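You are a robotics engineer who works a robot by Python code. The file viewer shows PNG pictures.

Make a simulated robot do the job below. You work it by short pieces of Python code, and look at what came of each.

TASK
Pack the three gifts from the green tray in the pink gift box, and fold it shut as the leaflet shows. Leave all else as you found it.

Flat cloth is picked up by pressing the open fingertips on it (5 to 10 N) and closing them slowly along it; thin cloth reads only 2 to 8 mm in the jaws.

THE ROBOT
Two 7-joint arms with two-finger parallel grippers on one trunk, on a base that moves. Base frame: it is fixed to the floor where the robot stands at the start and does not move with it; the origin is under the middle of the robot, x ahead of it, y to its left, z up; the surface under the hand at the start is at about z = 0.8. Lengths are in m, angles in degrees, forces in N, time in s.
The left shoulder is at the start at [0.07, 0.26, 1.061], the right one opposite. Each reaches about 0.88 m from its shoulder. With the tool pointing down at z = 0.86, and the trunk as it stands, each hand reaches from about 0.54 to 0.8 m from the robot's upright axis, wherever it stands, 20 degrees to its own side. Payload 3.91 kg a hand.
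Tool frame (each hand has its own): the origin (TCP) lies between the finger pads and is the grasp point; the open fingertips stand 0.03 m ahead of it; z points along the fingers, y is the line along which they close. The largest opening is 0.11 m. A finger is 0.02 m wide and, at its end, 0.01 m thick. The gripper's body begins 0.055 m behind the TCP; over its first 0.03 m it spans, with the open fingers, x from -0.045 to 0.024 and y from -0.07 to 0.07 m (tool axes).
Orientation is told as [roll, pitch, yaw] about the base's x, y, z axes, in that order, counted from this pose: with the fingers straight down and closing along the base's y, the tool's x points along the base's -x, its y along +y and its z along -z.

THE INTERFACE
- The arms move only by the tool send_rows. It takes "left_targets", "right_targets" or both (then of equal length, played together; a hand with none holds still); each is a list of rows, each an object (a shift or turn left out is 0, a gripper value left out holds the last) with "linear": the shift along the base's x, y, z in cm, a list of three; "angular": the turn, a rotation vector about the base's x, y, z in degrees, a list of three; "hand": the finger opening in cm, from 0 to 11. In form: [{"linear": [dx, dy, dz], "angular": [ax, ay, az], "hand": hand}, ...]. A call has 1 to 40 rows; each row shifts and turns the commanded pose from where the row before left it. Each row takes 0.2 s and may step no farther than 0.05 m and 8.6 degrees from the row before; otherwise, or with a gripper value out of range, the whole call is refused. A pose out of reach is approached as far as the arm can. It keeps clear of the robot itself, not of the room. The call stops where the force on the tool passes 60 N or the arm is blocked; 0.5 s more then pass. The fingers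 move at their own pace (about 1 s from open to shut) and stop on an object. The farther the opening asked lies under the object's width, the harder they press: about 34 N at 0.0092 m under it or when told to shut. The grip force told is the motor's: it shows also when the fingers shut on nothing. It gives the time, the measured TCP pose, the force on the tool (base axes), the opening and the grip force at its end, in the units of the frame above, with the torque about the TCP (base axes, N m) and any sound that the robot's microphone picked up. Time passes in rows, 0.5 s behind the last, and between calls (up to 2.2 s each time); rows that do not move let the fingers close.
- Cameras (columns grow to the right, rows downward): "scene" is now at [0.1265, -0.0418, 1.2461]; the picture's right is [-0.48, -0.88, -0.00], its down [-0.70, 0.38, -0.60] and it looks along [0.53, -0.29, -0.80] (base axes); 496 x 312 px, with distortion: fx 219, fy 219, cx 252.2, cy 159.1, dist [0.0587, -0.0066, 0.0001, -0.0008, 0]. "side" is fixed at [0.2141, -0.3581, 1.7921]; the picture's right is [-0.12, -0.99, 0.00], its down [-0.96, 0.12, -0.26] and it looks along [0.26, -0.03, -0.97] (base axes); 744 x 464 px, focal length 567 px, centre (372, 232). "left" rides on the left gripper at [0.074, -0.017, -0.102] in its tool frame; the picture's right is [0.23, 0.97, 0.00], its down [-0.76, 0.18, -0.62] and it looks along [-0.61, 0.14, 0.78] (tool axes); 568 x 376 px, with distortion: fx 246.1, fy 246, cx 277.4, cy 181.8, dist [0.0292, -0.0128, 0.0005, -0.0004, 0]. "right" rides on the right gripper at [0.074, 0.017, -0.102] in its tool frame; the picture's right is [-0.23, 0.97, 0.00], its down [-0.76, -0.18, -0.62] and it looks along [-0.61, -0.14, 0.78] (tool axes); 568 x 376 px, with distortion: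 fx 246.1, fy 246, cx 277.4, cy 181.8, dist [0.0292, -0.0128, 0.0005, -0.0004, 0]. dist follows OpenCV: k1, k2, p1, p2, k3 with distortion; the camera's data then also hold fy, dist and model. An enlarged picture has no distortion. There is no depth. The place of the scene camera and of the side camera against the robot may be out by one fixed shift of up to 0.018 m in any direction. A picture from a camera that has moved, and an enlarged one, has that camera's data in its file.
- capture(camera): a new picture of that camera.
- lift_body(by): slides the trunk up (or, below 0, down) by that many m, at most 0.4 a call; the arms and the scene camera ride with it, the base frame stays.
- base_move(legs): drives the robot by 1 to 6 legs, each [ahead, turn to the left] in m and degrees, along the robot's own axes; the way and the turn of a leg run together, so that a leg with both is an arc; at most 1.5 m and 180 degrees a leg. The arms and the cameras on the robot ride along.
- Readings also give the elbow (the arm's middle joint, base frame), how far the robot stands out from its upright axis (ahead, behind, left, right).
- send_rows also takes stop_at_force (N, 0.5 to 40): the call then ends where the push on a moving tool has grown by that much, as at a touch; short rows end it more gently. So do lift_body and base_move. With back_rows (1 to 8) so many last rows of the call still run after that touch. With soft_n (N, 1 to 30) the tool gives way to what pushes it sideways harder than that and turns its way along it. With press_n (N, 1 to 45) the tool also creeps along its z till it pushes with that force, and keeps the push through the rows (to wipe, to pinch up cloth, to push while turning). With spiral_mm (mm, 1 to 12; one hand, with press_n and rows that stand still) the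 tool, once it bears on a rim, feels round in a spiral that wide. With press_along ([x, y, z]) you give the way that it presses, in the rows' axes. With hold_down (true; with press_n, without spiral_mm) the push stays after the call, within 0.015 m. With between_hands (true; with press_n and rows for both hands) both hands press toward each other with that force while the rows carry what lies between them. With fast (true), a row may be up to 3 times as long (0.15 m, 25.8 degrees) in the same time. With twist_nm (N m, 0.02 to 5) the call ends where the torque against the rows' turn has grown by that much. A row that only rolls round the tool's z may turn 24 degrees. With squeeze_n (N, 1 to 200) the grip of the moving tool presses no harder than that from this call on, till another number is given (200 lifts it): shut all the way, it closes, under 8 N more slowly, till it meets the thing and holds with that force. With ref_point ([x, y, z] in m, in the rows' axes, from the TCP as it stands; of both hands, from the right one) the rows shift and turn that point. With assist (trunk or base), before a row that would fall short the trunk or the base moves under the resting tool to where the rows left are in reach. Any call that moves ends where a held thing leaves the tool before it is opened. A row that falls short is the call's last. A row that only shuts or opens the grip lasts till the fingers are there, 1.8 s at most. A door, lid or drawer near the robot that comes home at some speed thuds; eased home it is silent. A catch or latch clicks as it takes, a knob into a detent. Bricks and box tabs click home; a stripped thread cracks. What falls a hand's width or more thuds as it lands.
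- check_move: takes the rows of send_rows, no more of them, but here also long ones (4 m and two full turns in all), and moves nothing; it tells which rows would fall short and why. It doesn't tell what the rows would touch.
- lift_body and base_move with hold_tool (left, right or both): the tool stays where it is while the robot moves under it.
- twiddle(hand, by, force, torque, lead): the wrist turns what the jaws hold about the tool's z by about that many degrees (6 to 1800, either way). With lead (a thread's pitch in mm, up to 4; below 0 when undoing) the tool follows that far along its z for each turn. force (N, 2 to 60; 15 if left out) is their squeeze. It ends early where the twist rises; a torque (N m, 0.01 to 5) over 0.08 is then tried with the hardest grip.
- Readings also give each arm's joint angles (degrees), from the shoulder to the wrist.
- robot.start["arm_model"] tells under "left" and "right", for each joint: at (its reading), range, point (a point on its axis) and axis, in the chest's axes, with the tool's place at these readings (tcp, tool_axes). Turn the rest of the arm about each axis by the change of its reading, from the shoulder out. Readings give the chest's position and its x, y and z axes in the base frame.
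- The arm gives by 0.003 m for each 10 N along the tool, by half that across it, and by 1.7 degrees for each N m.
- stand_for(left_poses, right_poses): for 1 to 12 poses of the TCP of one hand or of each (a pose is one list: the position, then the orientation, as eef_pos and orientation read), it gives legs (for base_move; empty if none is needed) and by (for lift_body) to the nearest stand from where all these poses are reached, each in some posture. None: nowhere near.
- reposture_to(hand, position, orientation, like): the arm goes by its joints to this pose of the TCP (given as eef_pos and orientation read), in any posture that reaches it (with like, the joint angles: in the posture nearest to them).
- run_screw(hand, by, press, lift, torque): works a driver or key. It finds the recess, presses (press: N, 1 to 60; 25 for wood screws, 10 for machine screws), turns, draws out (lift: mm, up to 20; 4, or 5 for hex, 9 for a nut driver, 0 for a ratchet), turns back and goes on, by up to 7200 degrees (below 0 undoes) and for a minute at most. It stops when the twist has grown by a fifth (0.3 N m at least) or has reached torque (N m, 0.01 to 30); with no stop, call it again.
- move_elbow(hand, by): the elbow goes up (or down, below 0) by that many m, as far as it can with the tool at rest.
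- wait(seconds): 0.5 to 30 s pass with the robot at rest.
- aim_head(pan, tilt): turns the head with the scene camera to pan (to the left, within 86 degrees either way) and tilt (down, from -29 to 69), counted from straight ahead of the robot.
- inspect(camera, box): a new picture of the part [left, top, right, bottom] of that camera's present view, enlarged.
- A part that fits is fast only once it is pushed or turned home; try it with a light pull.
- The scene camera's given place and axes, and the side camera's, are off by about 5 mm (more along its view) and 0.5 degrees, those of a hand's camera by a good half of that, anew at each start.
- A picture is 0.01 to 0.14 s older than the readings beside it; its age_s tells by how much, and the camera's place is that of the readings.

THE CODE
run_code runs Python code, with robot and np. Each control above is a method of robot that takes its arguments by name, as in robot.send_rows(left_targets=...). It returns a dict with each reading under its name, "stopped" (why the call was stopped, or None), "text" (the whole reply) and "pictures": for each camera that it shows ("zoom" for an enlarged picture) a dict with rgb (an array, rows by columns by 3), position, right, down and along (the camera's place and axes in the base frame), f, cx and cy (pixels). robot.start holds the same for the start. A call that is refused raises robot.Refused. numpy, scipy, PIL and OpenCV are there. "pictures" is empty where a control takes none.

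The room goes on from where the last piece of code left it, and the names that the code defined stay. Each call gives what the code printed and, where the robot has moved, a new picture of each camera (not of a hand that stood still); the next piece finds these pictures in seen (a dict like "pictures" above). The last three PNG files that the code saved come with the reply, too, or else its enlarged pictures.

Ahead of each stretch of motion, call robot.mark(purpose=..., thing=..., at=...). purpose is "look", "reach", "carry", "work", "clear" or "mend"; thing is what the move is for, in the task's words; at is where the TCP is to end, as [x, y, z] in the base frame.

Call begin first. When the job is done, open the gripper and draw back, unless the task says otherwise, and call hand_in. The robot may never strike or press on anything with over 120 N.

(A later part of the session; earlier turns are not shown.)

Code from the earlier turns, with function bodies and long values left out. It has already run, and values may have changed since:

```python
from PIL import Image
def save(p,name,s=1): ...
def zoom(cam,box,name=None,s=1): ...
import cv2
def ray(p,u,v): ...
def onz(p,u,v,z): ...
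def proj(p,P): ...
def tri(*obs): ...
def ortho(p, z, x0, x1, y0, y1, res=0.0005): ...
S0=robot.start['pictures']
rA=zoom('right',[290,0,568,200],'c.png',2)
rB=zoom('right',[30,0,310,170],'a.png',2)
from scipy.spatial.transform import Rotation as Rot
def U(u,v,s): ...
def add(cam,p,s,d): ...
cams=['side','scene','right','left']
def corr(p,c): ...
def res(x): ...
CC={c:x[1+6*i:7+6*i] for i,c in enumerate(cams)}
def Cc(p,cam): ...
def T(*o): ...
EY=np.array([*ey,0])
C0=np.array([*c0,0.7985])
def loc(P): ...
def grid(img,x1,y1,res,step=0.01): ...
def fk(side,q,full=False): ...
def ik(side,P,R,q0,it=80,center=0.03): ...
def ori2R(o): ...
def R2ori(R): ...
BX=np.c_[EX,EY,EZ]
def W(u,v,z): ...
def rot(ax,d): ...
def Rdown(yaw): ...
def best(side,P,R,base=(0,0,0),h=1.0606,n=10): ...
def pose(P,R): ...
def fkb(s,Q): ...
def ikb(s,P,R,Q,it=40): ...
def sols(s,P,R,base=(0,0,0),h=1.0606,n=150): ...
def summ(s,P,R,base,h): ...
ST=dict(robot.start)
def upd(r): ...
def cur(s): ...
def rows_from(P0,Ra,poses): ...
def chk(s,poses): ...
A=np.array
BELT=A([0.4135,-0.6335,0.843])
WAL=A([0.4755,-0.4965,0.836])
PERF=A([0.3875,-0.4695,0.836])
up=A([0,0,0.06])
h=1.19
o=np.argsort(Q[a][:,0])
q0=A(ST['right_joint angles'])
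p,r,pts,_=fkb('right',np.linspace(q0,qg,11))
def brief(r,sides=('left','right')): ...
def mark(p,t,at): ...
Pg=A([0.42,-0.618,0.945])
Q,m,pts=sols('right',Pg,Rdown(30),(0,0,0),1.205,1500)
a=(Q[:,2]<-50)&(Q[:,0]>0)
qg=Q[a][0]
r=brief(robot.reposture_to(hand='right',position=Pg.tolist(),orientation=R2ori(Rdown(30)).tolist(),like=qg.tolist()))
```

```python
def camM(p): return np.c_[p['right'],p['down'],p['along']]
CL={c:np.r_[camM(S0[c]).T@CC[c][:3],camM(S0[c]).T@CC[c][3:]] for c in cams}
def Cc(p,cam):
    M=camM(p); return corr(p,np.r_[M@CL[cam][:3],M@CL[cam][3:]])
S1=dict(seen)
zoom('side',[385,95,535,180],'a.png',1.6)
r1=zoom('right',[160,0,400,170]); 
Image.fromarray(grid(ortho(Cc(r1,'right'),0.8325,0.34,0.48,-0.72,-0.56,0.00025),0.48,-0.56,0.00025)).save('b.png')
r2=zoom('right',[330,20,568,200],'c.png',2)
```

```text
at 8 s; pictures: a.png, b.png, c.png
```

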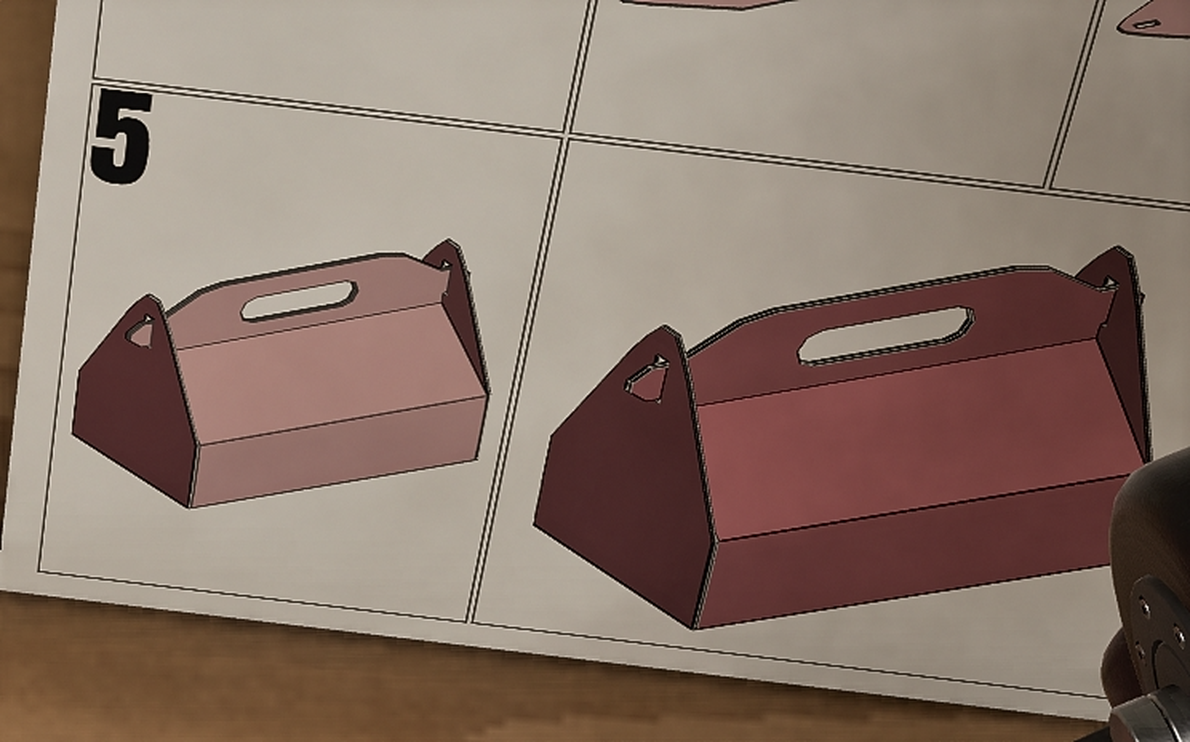

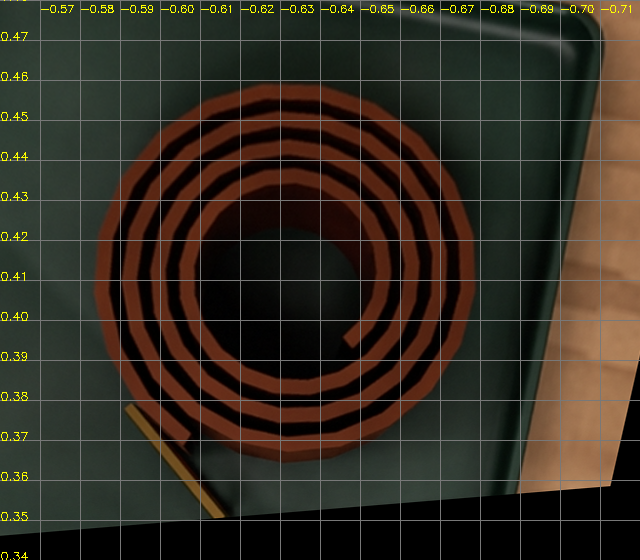

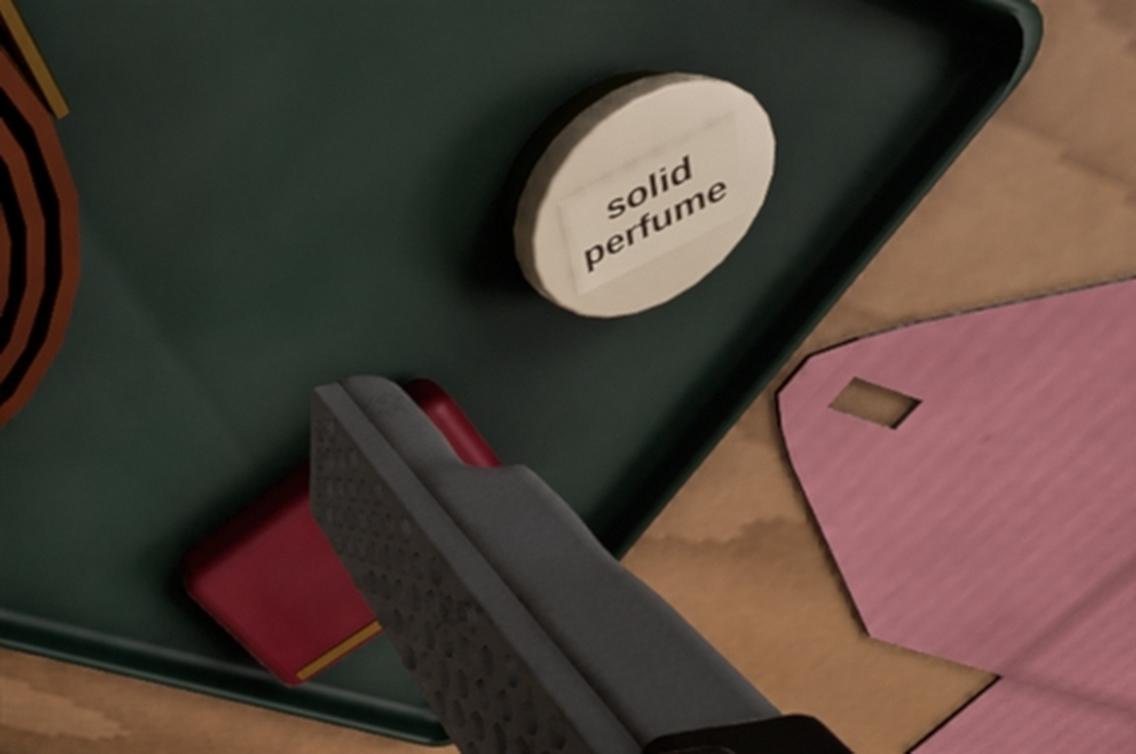

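```python
def slerp(Ra,Rb,t): return Rot.from_rotvec(t*Rot.from_matrix(Rb@Ra.T).as_rotvec()).as_matrix()@Ra
def lerp(a,b,t): return (a[0]+(b[0]-a[0])*t,slerp(a[1],b[1],t))
def dense(wps,blend=0.04):
    out=[wps[0][:2]+(0,)]; prev=wps[0][:2]
    for i in range(1,len(wps)):
        w=wps[i][:2]
        if i<len(wps)-1 and blend>0:
            la=np.linalg.norm(w[0]-wps[i-1][0])+1e-9; lb=np.linalg.norm(wps[i+1][0]-w[0])+1e-9
            a=lerp(w,wps[i-1],min(0.5,blend/la)); b=lerp(w,wps[i+1],min(0.5,blend/lb))
            out+=[lerp(prev,a,t)+(i,) for t in np.linspace(0,1,12)[1:]]
            out+=[lerp(lerp(a,w,t),lerp(w,b,t),t)+(i if t<=.5 else i+1,) for t in np.linspace(0,1,12)[1:]]; prev=b
        else:
            out+=[lerp(prev,w,t)+(i,) for t in np.linspace(0,1,12)[1:]]; prev=w
    return out
def plan(start,wps,v=0.04,w=7.5,blend=0.04,n=None,ramp=3):
    wps=[tuple(start)]+[tuple(a) for a in wps]; D=dense(wps,blend)
    ds=[max(np.linalg.norm(b[0]-a[0])/v,np.degrees(Rot.from_matrix(b[1]@a[1].T).magnitude())/w,1e-6) for a,b in zip(D,D[1:])]
    s=np.r_[0,np.cumsum(ds)]
    def prof(n): i=np.arange(n); return np.minimum(1,np.minimum(i+1,n-i)/(ramp+0.5))
    if n is None:
        n=1
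        while prof(n).sum()<s[-1]: n+=1
    c=np.cumsum(prof(n)); c=c/c[-1]*s[-1]; out=[]
    for x in c:
        j=int(np.clip(np.searchsorted(s,x)-1,0,len(ds)-1)); p=lerp(D[j],D[j+1],min(1,(x-s[j])/ds[j]))
        wp=wps[D[j+1][2]]; out.append(p+(wp[2] if len(wp)>2 else None,))
    return out
CMD={s:cur(s) for s in('left','right')}
def send(left=None,right=None,frm=None,**kw):
    a={}
    for s,p in(('left',left),('right',right)):
        if p is not None: a[s+'_targets']=rows_from(*((frm or {}).get(s) or cur(s)),p); CMD[s]=p[-1][:2]
    r=brief(robot.send_rows(**a,**kw),[s for s in('left','right') if s+'_targets' in a])
    for s in('left','right'):
        if s+'_targets' in a: print('  err',s,np.round(1000*BX.T@(cur(s)[0]-CMD[s][0]),1),np.round(BX.T@Rot.from_matrix(cur(s)[1]@CMD[s][1].T).as_rotvec(degrees=True),1))
    return r
def go(s,wps,v=0.04,w=7.5,blend=0.04,tail=(),ramp=3,**kw):
    p=plan(cur(s),wps,v,w,blend,ramp=ramp); p+=[p[-1][:2]+(h,) for h in tail]
    print('rows',len(p)); return send(**{s:p},**kw)
def grip(s,h,**kw): return brief(robot.send_rows(**{s+'_targets':[{'hand':h}]},**kw),[s])
BELT=A([0.4135,-0.632,0.8425])
mark('reach','belt (gift)',BELT)
go('right',[(BELT+[0,0,0.05],Rdown(30),11),(BELT,Rdown(30),11)],v=0.03,blend=0.02,tail=[0],squeeze_n=20)
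```

```text
rows 8
t 10.9 stopped: None | chest z 1.2064 {}
  right [ 0.4142 -0.6318  0.842 ] loc [  36.1 -466.4   43.5] z [ 0.002 -0.007 -1.   ] y [-0.501  0.866 -0.007] w 0.0938 grip 18.9 
     F(uvz) [-1.1  0.3 -0.3] M [ 0.02 -0.04  0.  ] q [96.9, 74.3, -122.1, 82.5, -65.0, 4.7, 80.8]
  >> right joints allow a turn about the tool's z of: [90.0, -250.0]
  err right [ 0.6  0.3 -0.5] [-0.4 -0.1  0.1]
at 11 s; pictures: scene, right, side
```

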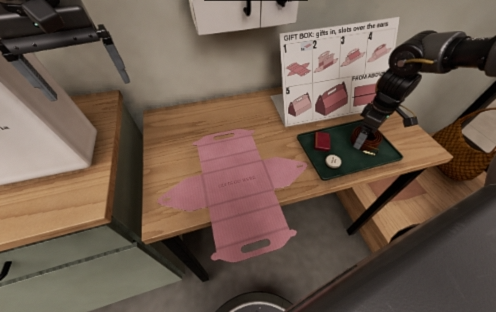

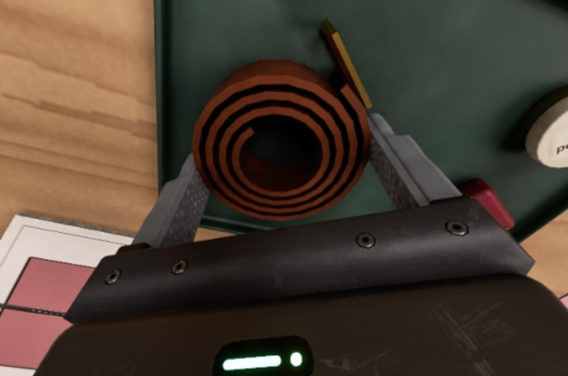

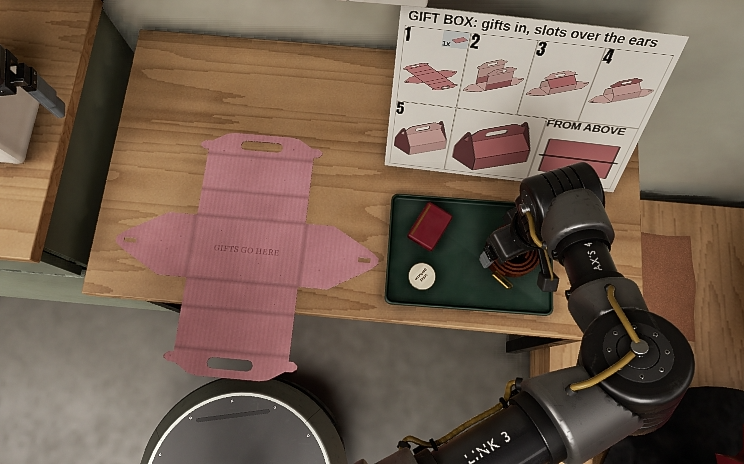

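```python
mark('carry','belt (gift)',W(0,42,41))
wps=[(W(36,-466,115),Rdown(30)),(W(0,42,115),Rdown(80)),(W(0,42,50),Rdown(80))]
p=plan(cur('right'),wps,v=0.045,blend=0.05); c=chk('right',p)
if 'short' not in c['text']: send(right=p)
def orthoL(p,z,u0,u1,v0,v1,res=0.25,step=10):
    q=dict(p); q['position']=BX.T@(A(p['position'])-C0)*1000
    for k in('right','down','along'): q[k]=BX.T@A(p[k])
    img=ortho(q,z,u0,u1,v0,v1,res); ov=img.copy(); H,Wd=img.shape[:2]
    for X in np.arange(np.ceil(u0/step)*step,u1,step):
        r=int(round((u1-X)/res)); cv2.line(ov,(0,r),(Wd,r),(255,255,255),1)
    for Y in np.arange(np.ceil(v0/step)*step,v1,step):
        c=int(round((v1-Y)/res)); cv2.line(ov,(c,0),(c,H),(255,255,255),1)
    img=cv2.addWeighted(img,0.75,ov,0.25,0)
    for X in np.arange(np.ceil(u0/step)*step,u1,step): cv2.putText(img,'%d'%X,(0,int((u1-X)/res)),0,0.4,(255,255,0),1)
    for Y in np.arange(np.ceil(v0/step)*step,v1,step): cv2.putText(img,'%d'%Y,(int((v1-Y)/res),12),0,0.35,(255,255,0),1)
    return img
Image.fromarray(orthoL(Cc(seen['right'],'right'),1.5,-120,120,-130,110)).save('a.png')
```

```text
every row is in reach
t 14.7 stopped: None | chest z 1.2068 {}
  right [ 0.4851 -0.1267  0.849 ] loc [ 0.9 42.4 50.5] z [-0.006 -0.003 -1.   ] y [-0.984  0.178  0.005] w 0.0938 grip 19.1 
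     F(uvz) [ 0.1 -0.5 -1. ] M [-0.02 -0.01  0.03] q [92.2, 16.0, -113.4, 101.9, -67.4, -2.3, 107.1]
  >> right joints allow a turn about the tool's z of: [70.0, -290.0]
  err right [0.9 0.4 0.5] [-0.1  0.3 -0.3]
at 15 s; pictures: scene, right, side, a.png
```

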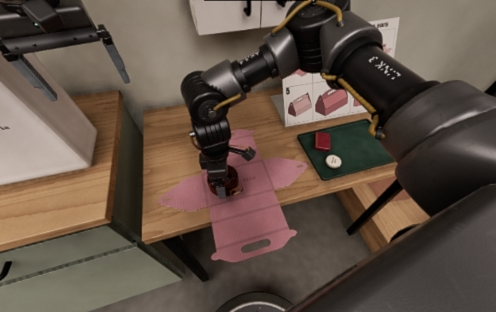

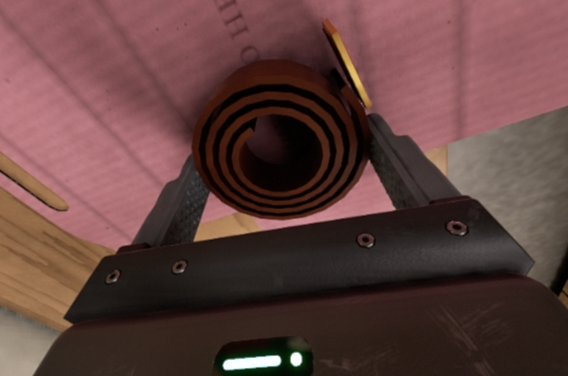

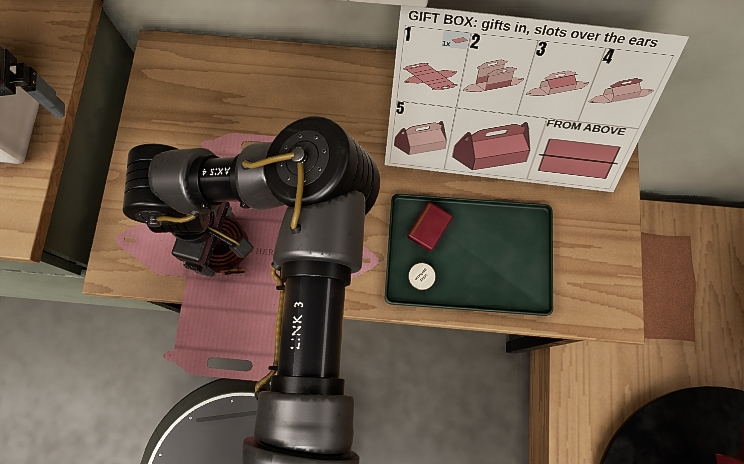

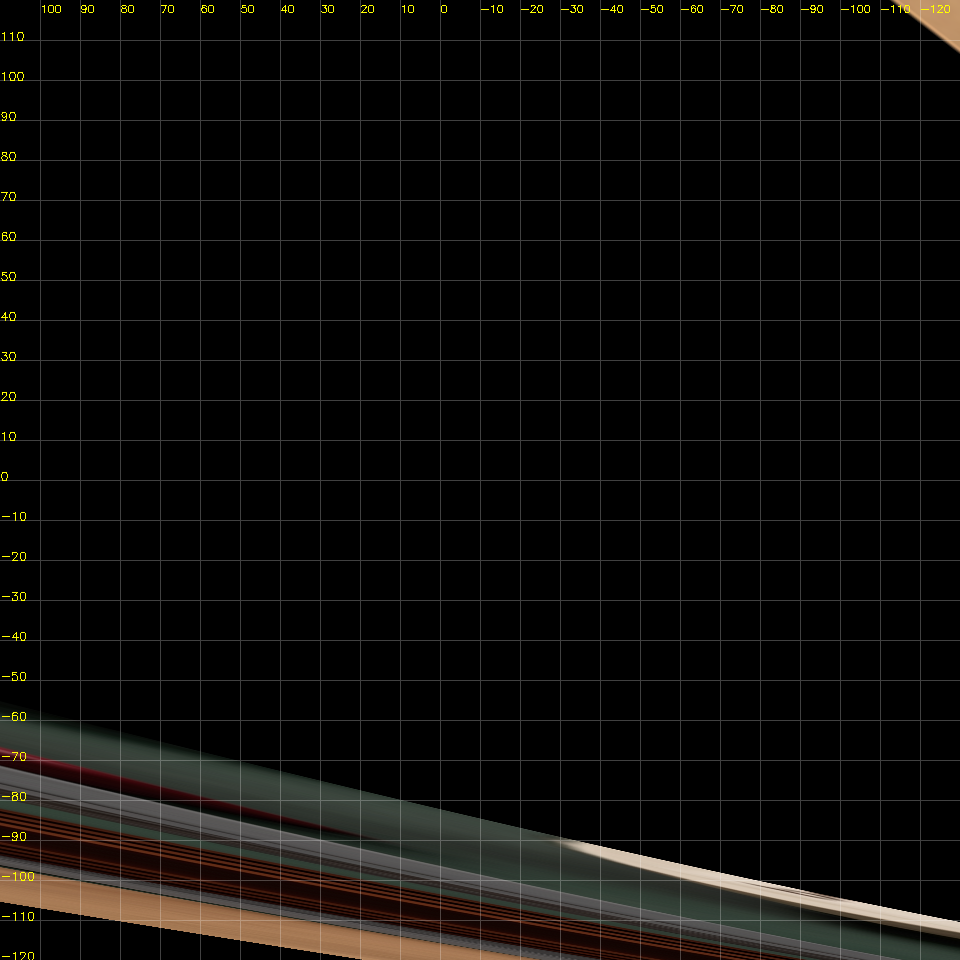

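```python
S2=dict(seen)
Image.fromarray(orthoL(Cc(seen['right'],'right'),1.5,-190,240,-50,170,0.35)).save('a.png')
```

```text
at 15 s; pictures: a.png
```

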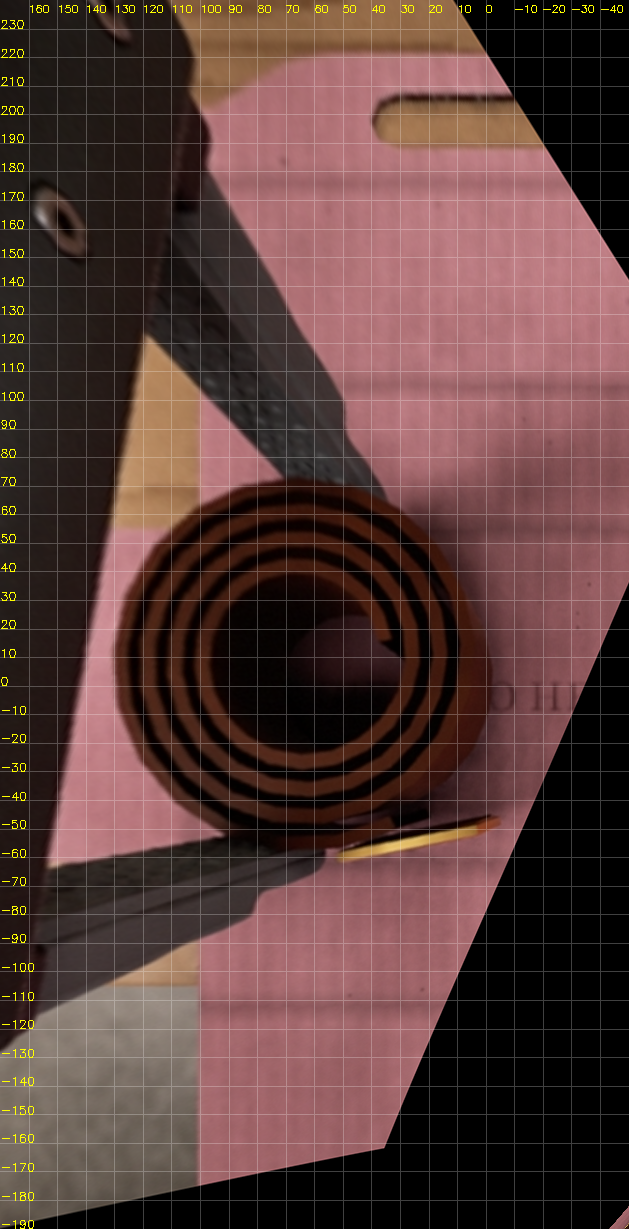

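```python
r3=zoom('right',[0,100,200,260]); r4=zoom('right',[368,60,568,200]); r5=zoom('right',[160,30,420,230])
go('right',[(W(-0.5,42,36),Rdown(80))],v=0.003,ramp=0,stop_at_force=2.5)
```

```text
rows 5
t 16.2 stopped: stopped in row 5 (right hand): the force on the tool changed by as much as was asked; the commanded pose now lies on the row's line, as far along as the tool got | chest z 1.2066 {}
  right [ 0.4846 -0.1274  0.8406] loc [ 0.5 41.6 42.1] z [-0.002 -0.003 -1.   ] y [-0.986  0.169  0.002] w 0.0938 grip 18.6 
     F(uvz) [ 0.4  0.1 -1.6] M [0.02 0.05 0.01] q [91.1, 15.9, -113.7, 101.2, -66.9, -3.2, 106.0]
  >> right joints allow a turn about the tool's z of: [70.0, -290.0]
  >> stopped in row 5 (right hand): the force on the tool changed by as much as was asked; the commanded pose now lies on the row's line, as far along as the tool got
  err right [ 1.  -0.4  6.1] [-0.2  0.1  0.3]
at 16 s; pictures: scene, right, side, 036_zoom.png, 037_zoom.png, 038_zoom.png
```

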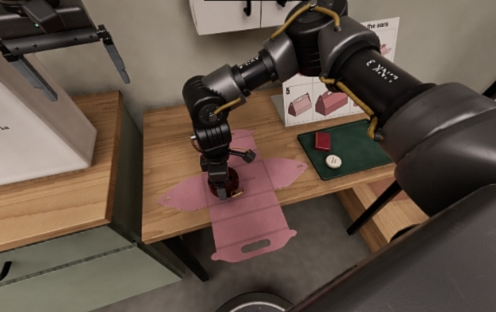

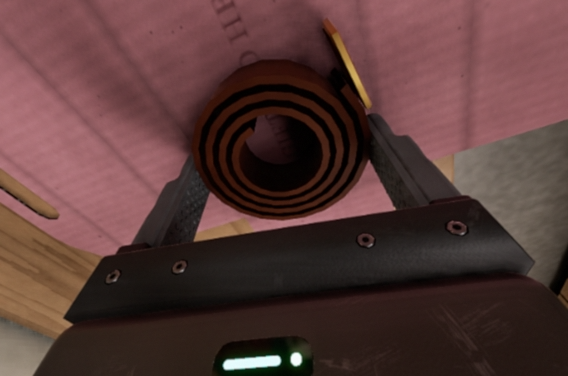

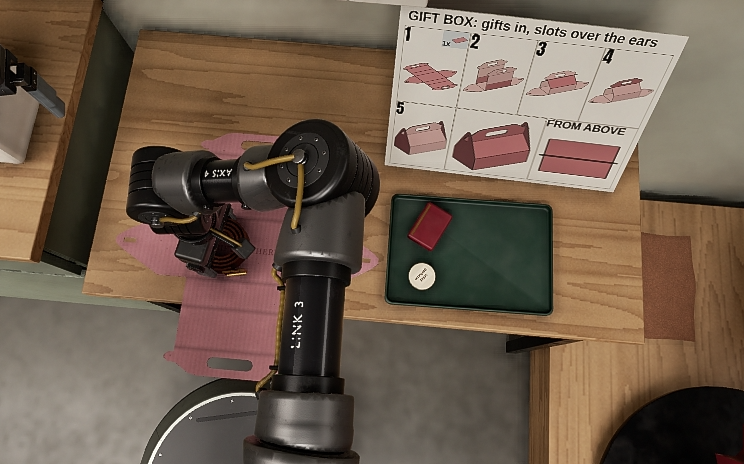

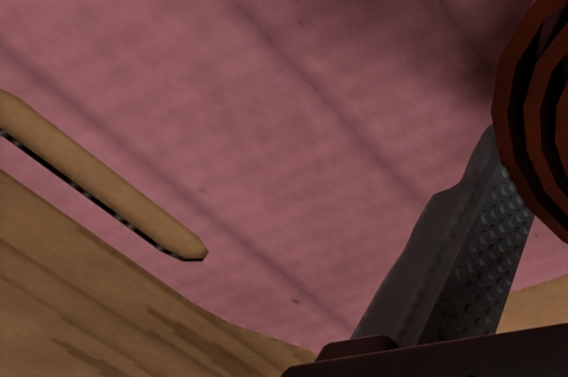

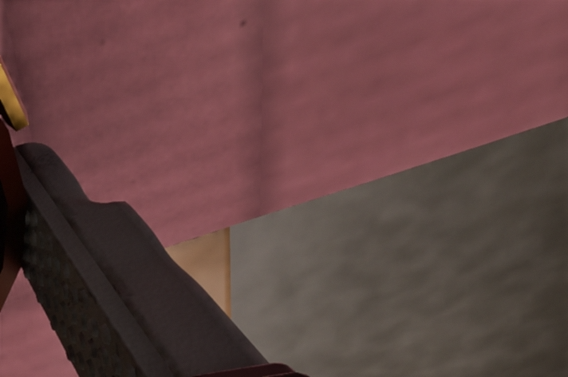

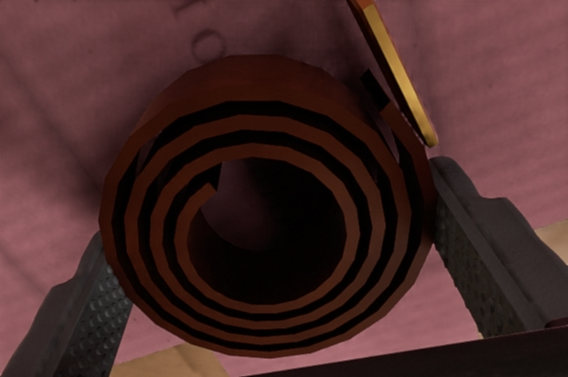

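```python
mark('clear','belt (gift)',W(0,42,100))
grip('right',11)
WAL=A([0.4755,-0.4955,0.8365])
mark('reach','red case (gift)',WAL)
wps=[(W(0,42,115),Rdown(80),11),(WAL+[0,0,0.075],Rdown(153.5),7),(WAL,Rdown(153.5),7)]
p=plan(cur('right'),wps,v=0.045,blend=0.04); c=chk('right',p)
if 'short' not in c['text']: send(right=p+[p[-1][:2]+(0,)],squeeze_n=15)
```

```text
t 17.0 stopped: None | chest z 1.2067 {}
  right [ 0.4845 -0.1276  0.8405] loc [ 0.5 41.4 42. ] z [-0.001  0.007 -1.   ] y [-0.986  0.169  0.002] w 0.1097 grip 0.1 
     F(uvz) [-0.   0.6  0.1] M [ 0.    0.   -0.01] q [91.0, 16.3, -113.6, 101.5, -66.5, -3.6, 105.9]
  >> left_mean force: [0.06, -0.23, 0.01]
  >> right_mean force: [0.2, 0.07, -0.41]
  >> right joints allow a turn about the tool's z of: [70.0, -290.0]
every row is in reach
t 21.9 stopped: None | chest z 1.2071 {}
  right [ 0.4733 -0.4946  0.8353] loc [  65.5 -320.    36.8] z [ 0.003 -0.002 -1.   ] y [-0.447 -0.895 -0.   ] w 0.0515 grip 13.0 
     F(uvz) [-0.6 -0.   1. ] M [-0.03 -0.03  0.  ] q [95.2, 60.4, -121.8, 93.4, -62.5, 0.8, -19.0]
  >> right joints allow a turn about the tool's z of: [190.0, -160.0]
  err right [-2.3  0.4 -1.2] [-0.1 -0.2 -0. ]
at 22 s; pictures: scene, right, side
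```

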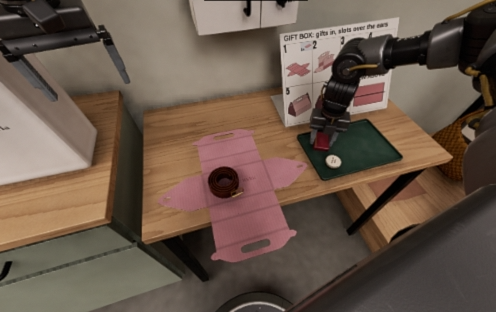

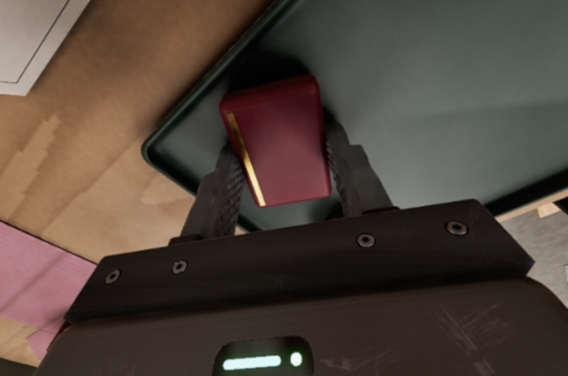

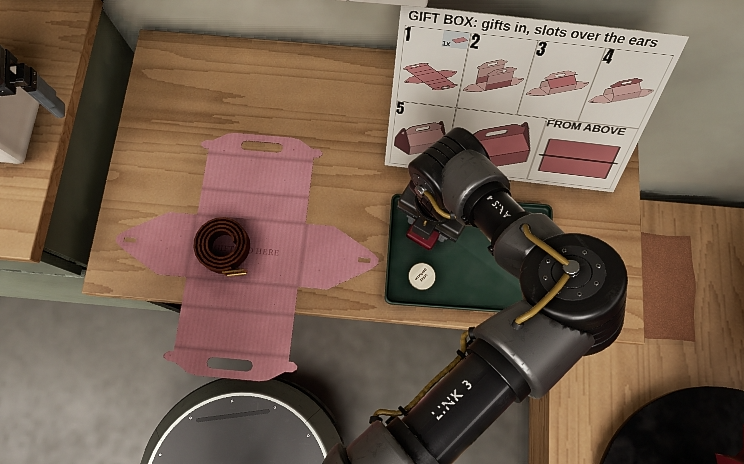

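```python
S3=dict(seen)
z=zoom('side',[180,205,320,295]); z=Cc(z,'side')
Image.fromarray(np.vstack([orthoL(z,1.5,-70,70,-110,110),orthoL(z,32,-70,70,-110,110)])).save('a.png')
p=Cc(seen['right'],'right'); P,R=cur('right')
for uv in((219,98),(317,79),(331,197),(250,207)): print(np.round(1000*R.T@(onz(p,*uv,0.8195)-P),1))
# fingertip corners at the start, in the tool frame
Ps,Rs=A(robot.start['right_eef_pos']),ori2R(robot.start['right_orientation'])
for nm,q in(('raw',rA),('corr',Cc(rA,'right'))):
  for uv in((396,428),(395,541)):
    o,d=ray(q,*U(*uv,2)); o=Rs.T@(o-Ps); d=Rs.T@d; print(nm,np.round(1000*o,1),np.round(1000*(o+d*(0.03-o[2])/d[2]),1))
for nm,q in(('raw',S0['right']),('corr',Cc(S0['right'],'right'))):
  for uv in((192,153),(204,176)):
    o,d=ray(q,*uv); o=Rs.T@(o-Ps); d=Rs.T@d; print(nm,np.round(1000*(o+d*(0.03-o[2])/d[2]),1))
print(np.round(1000*R.T@(seen['right']['position']-P),1))
```

```text
[ 39.6 -21.1  15.9]
[37.4 26.1 15.9]
[-37.   25.2  15.7]
[-33.7 -28.3  15.7]
raw [  73.    18.6 -104.2] [ 4.6 59.7 30. ]
raw [  73.    18.6 -104.2] [-15.4  59.9  30. ]
corr [  74.2   18.  -104.6] [ 6.  58.6 30. ]
corr [  74.2   18.  -104.6] [-13.9  58.6  30. ]
raw [  3.8 -53.4  30. ]
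raw [-15.  -53.4  30. ]
corr [  5.6 -54.7  30. ]
corr [-13.2 -54.8  30. ]
[  73.1   17.2 -102.1]
at 22 s; pictures: a.png
```

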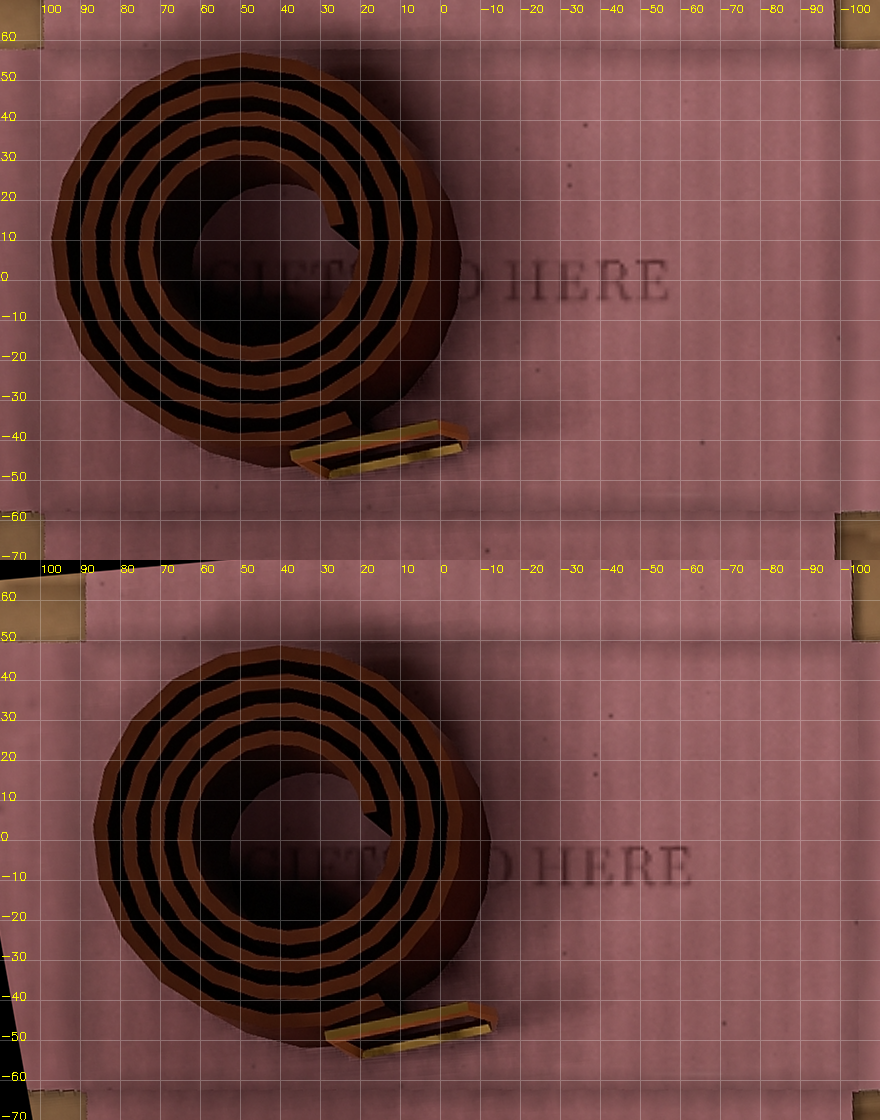

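```python
mark('carry','red case (gift)',W(24.5,-50,35))
P,R=cur('right')
wps=[(P+[0,0,0.06],Rdown(153.5)),(W(24.5,-50,100),Rdown(90)),(W(24.5,-50,41),Rdown(90))]
go('right',wps,v=0.04,blend=0.035)
go('right',[(W(24.5,-50,31),Rdown(90))],v=0.003,ramp=0,stop_at_force=2.5)
```

```text
rows 14
t 23.5 stopped: stopped in row 5 (right hand): the held thing left the tool; the commanded pose is now the measured one | chest z 1.2066 {}
  right [ 0.4759 -0.4372  0.8963] loc [  56.2 -263.3   97.8] z [ 0.005  0.    -1.   ] y [-0.642 -0.767 -0.003] w 0.0364 grip 0.1 
     F(uvz) [-0.2  0.1 -0.6] M [-0.01  0.01  0.03] q [100.3, 58.0, -115.6, 103.2, -72.3, 1.3, 6.0]
  >> right joints allow a turn about the tool's z of: [160.0, -180.0]
  >> stopped in row 5 (right hand): the held thing left the tool; the commanded pose is now the measured one
  err right [  31.7 -213.3   56.8] [-0.1 -0.3 50.1]
rows 76
Traceback (most recent call last):
  File "code21", line 6, in <module>
    go('right',[(W(24.5,-50,31),Rdown(90))],v=0.003,ramp=0,stop_at_force=2.5)
    ~~^^^^^^^^^^^^^^^^^^^^^^^^^^^^^^^^^^^^^^^^^^^^^^^^^^^^^^^^^^^^^^^^^^^^^^^
  File "code15", line 40, in go
    print('rows',len(p)); return send(**{s:p},**kw)
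                                 ~~~~^^^^^^^^^^^^^^
  File "code15", line 34, in send
    r=brief(robot.send_rows(**a,**kw),[s for s in('left','right') if s+'_targets' in a])
            ~~~~~~~~~~~~~~~^^^^^^^^^^
Refused: the rows must be a list of 1 to 40 entries
at 23 s; pictures: scene, right, side
```

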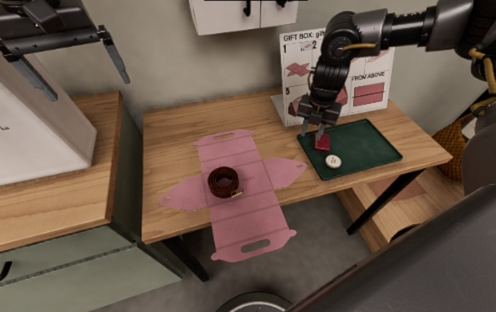

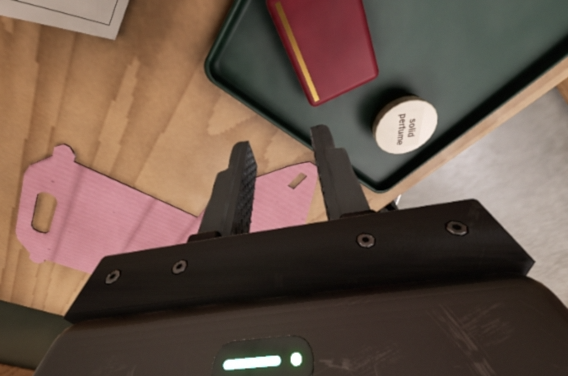

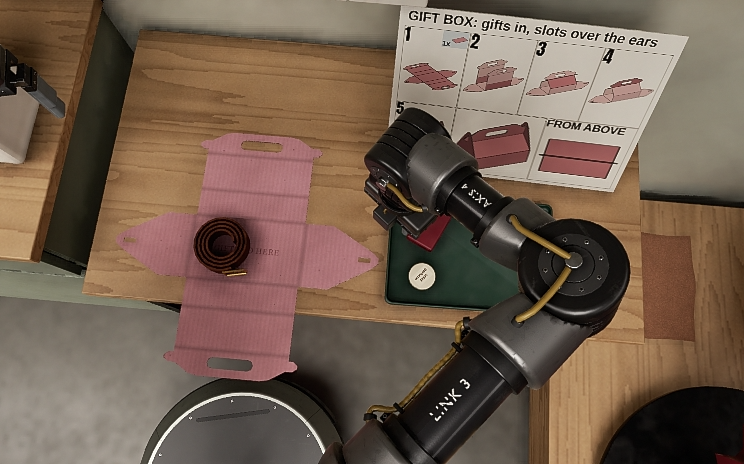

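```python
S4=dict(seen)
w1=zoom('scene',[290,105,373,175],'a.png',2.2)
w2=zoom('right',[200,0,460,200],'b.png',2)
w3=zoom('right',[200,115,380,245],'c.png',2)
```

```text
at 25 s; pictures: a.png, b.png, c.png
```

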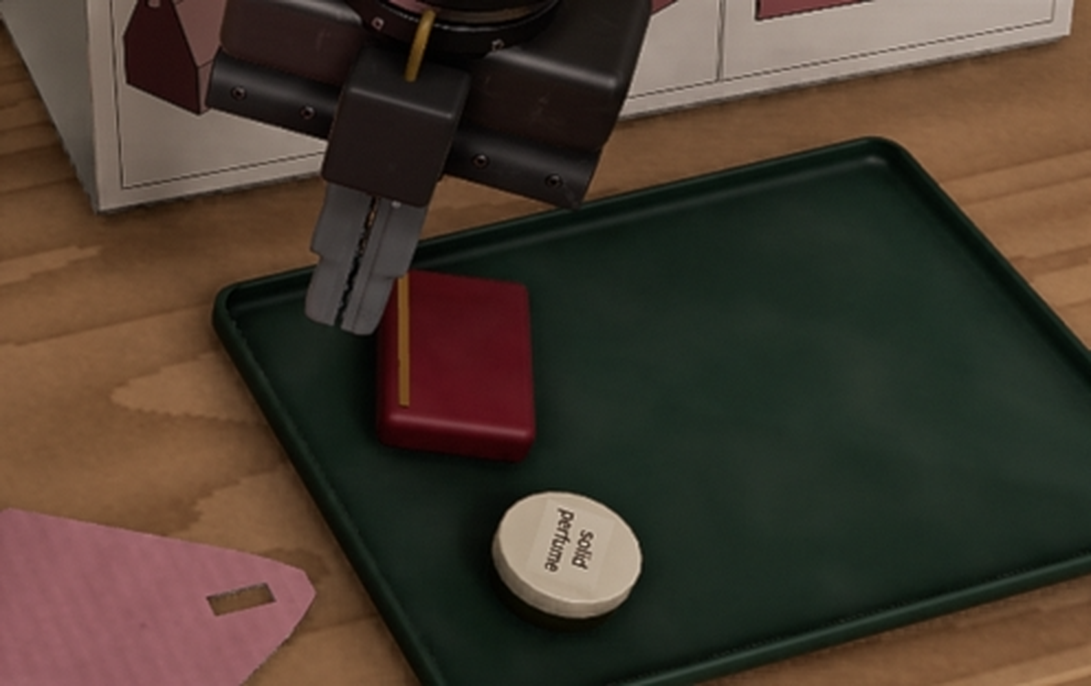

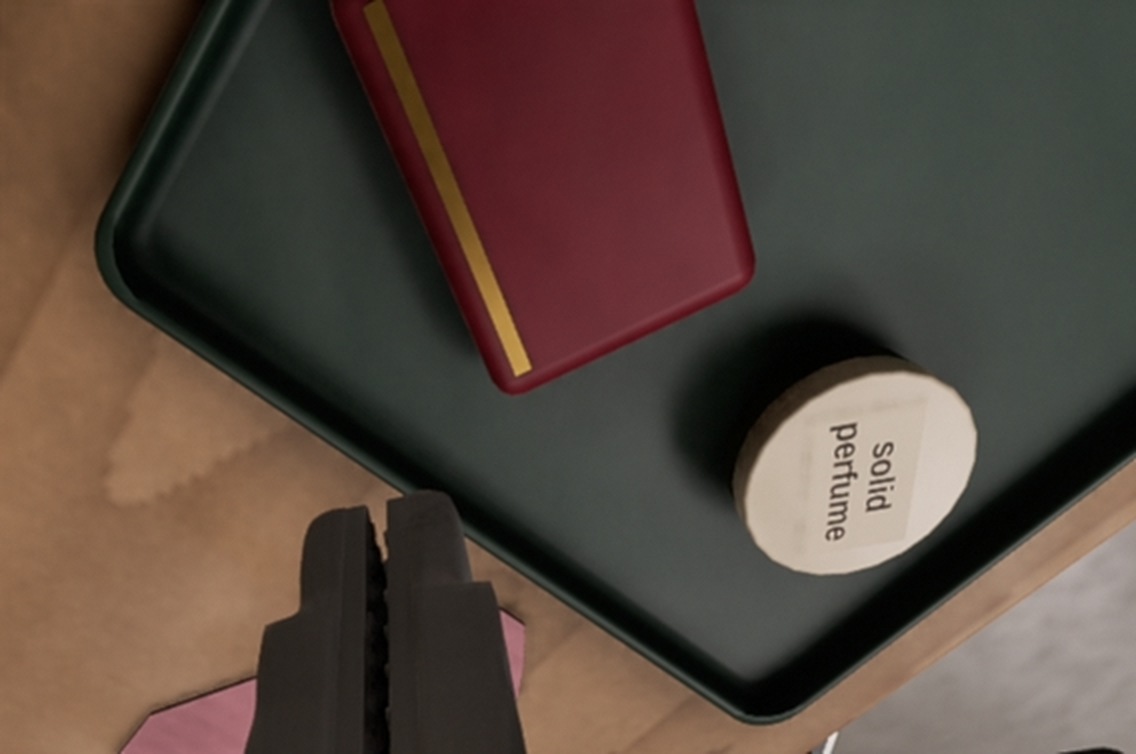

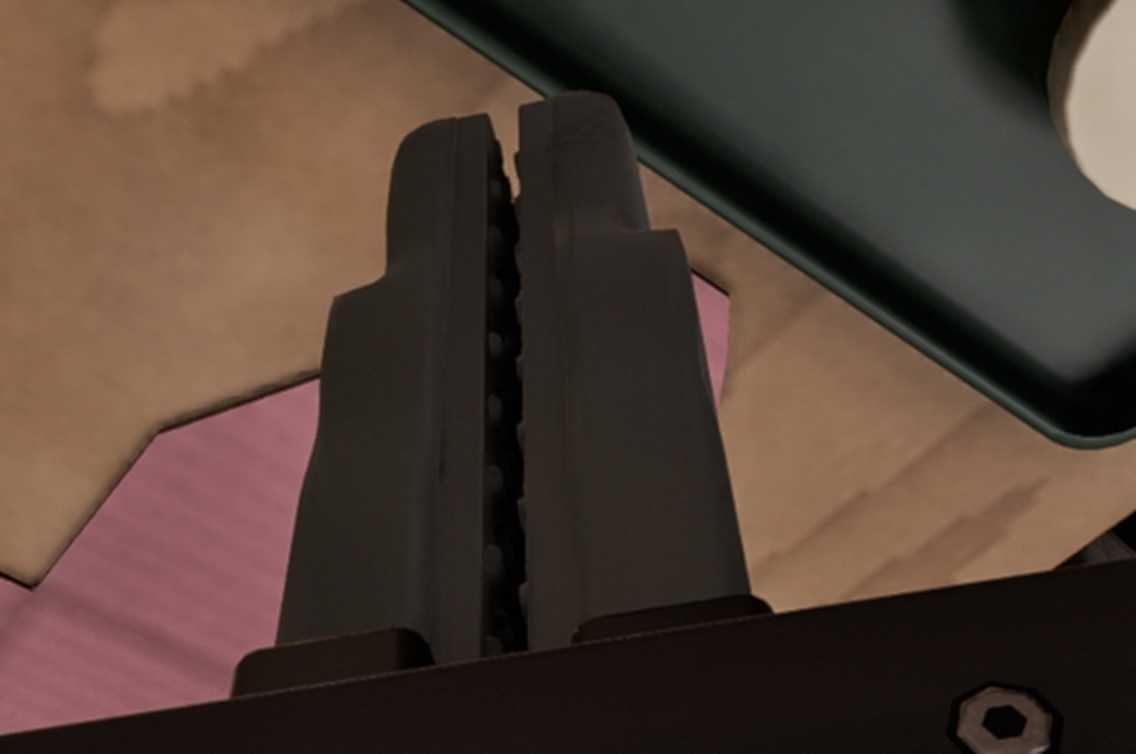

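```python
P,R=cur('right')
def intool(p,u,v,ax,val,s='right'):
    P,R=cur(s); o,d=ray(p,u,v); o=R.T@(o-P); d=R.T@d; return np.round(1000*(o+d*(val-o[ax])/d[ax]),1)
for x in(-0.01,-0.014): print('scene tip',intool(Cc(w1,'scene'),*U(337,325,2.2),0,x))
print('scene tip y=0',intool(Cc(w1,'scene'),*U(337,325,2.2),1,0))
for x in(0.01,0.006): print('hand tip',intool(Cc(w3,'right'),*U(487,114,2),0,x),intool(Cc(w3,'right'),*U(520,105,2),0,x),'step',intool(Cc(w3,'right'),*U(679,231,2),0,x),intool(Cc(w3,'right'),*U(334,297,2),0,x),intool(Cc(w3,'right'),*U(646,229,2),0,x))
Q,e=T(('right',w2,2,523,373),('scene',w1,2.2,405,404)); print('stripe near',Q,e)
Q,e=T(('right',w2,2,373,4),('scene',w1,2.2,403,274)); print('stripe far',Q,e)
Q,e=T(('right',w2,2,860,471),('scene',w1,2.2,568,546)); print('perf',Q,e)
Q,e=T(('right',w2,2,860,471),('right',r2,2,652,195),('right',rB,2,848,109)); print('perf',Q,e)
Image.fromarray(np.hstack([grid(ortho(Cc(q,c),0.8207,0.34,0.54,-0.56,-0.42,0.00025),0.54,-0.42,0.00025) for q,c in((w2,'right'),(w1,'scene'))])).save('a.png')
im=Image.fromarray(S3['right']['rgb']).crop((160,50,420,260)).resize((1040,840),Image.LANCZOS); im.save('b.png')
```

```text
scene tip [-10.   -4.   28.8]
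scene tip [-14.   -3.8  24.7]
scene tip y=0 [-91.    0.  -53.8]
hand tip [10.   0.2 23.7] [10.   3.6 24.1] step [10.  16.6 -3.8] [ 10.  -13.   -3.5] [10.  14.  -2.5]
hand tip [ 6.  -0.8 31.6] [ 6.   2.8 32. ] step [ 6.  16.6  2.4] [  6.  -14.8   2.7] [ 6.  13.8  3.7]
stripe near [ 0.4585 -0.4584  0.8247] [0.002362910766894993, 0.002362910766895146]
stripe far [ 0.5084 -0.4975  0.8234] [0.002821545897780858, 0.0028215458977806605]
perf [ 0.3861 -0.4691  0.8232] [0.0027244952044891, 0.00272449520448912]
perf [ 0.3852 -0.4698  0.8244] [0.001513670484093184, 0.0007209287026422002, 0.0015475436074552818]
at 25 s; pictures: a.png, b.png
```

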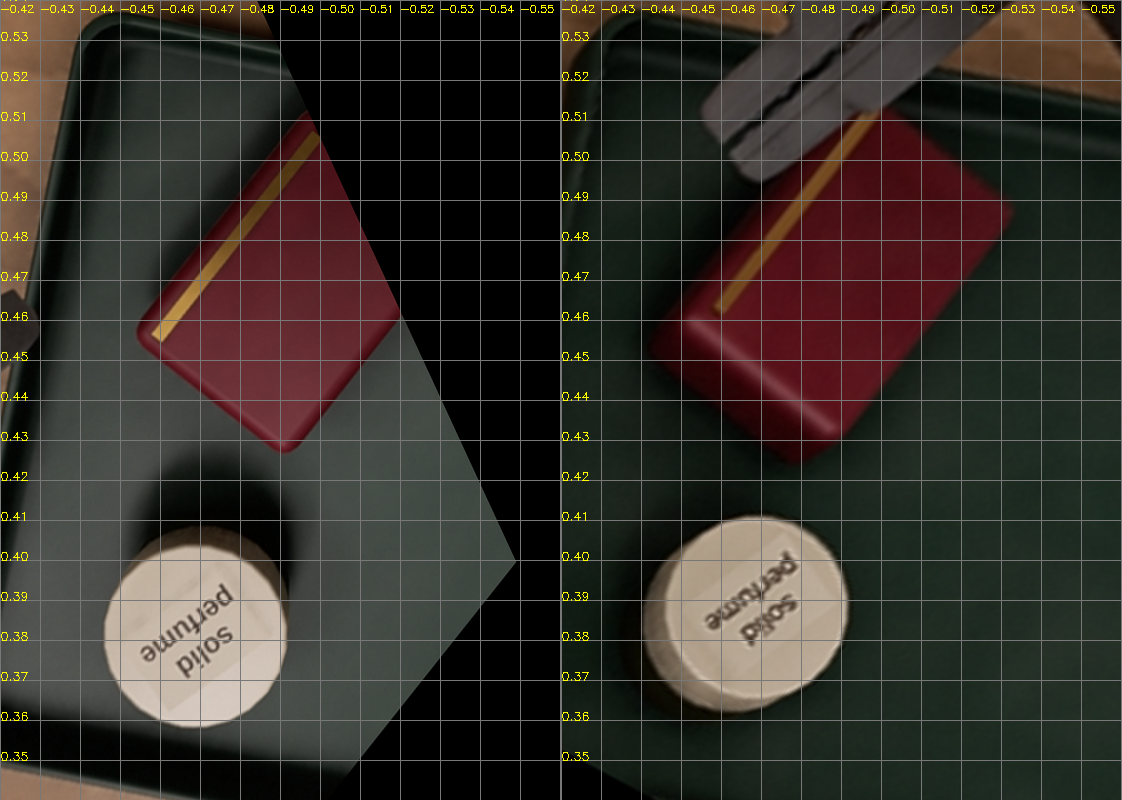

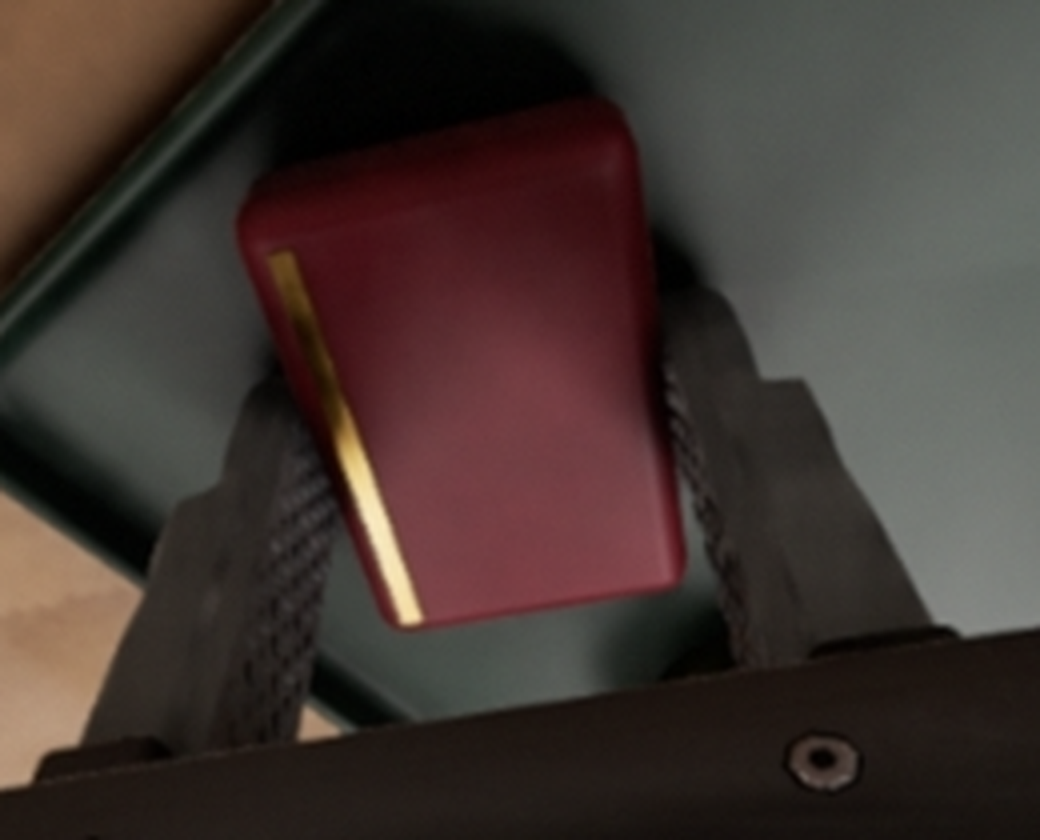

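```python
w4=zoom('right',[0,120,230,280],'a.png',2)
l1=zoom('left',[120,90,240,170]); l2=zoom('left',[320,135,440,215])
Image.fromarray(np.hstack([l1['rgb'],l2['rgb']])).save('b.png')
s5=zoom('scene',[150,120,325,270],'c.png',2.2)
print(ST['left_eef_pos'],ST['left_orientation'],l1['position'],w4['position'],w3['position'],S4['right']['position'])
P,R=cur('right'); print(R.T@(w4['position']-P), R.T@camM(w4)); P,R=cur('left'); print(R.T@(l1['position']-P),R.T@camM(l1))
```

```text
[0.6014, 0.0508, 1.1532] [0.1, 0.0, 0.0] [0.5279 0.0348 1.2565] [ 0.5071 -0.5057  0.9997] [ 0.5071 -0.5057  0.9997] [ 0.5071 -0.5062  0.9999]
[ 0.0735  0.0174 -0.1032] [[-0.2263 -0.7604 -0.6087]
 [ 0.974  -0.177  -0.1411]
 [-0.0004 -0.6248  0.7808]]
[ 0.0735 -0.0158 -0.1033] [[ 0.2271 -0.7619 -0.6065]
 [ 0.9739  0.1797  0.1388]
 [ 0.0033 -0.6223  0.7828]]
at 25 s; pictures: a.png, b.png, c.png
```

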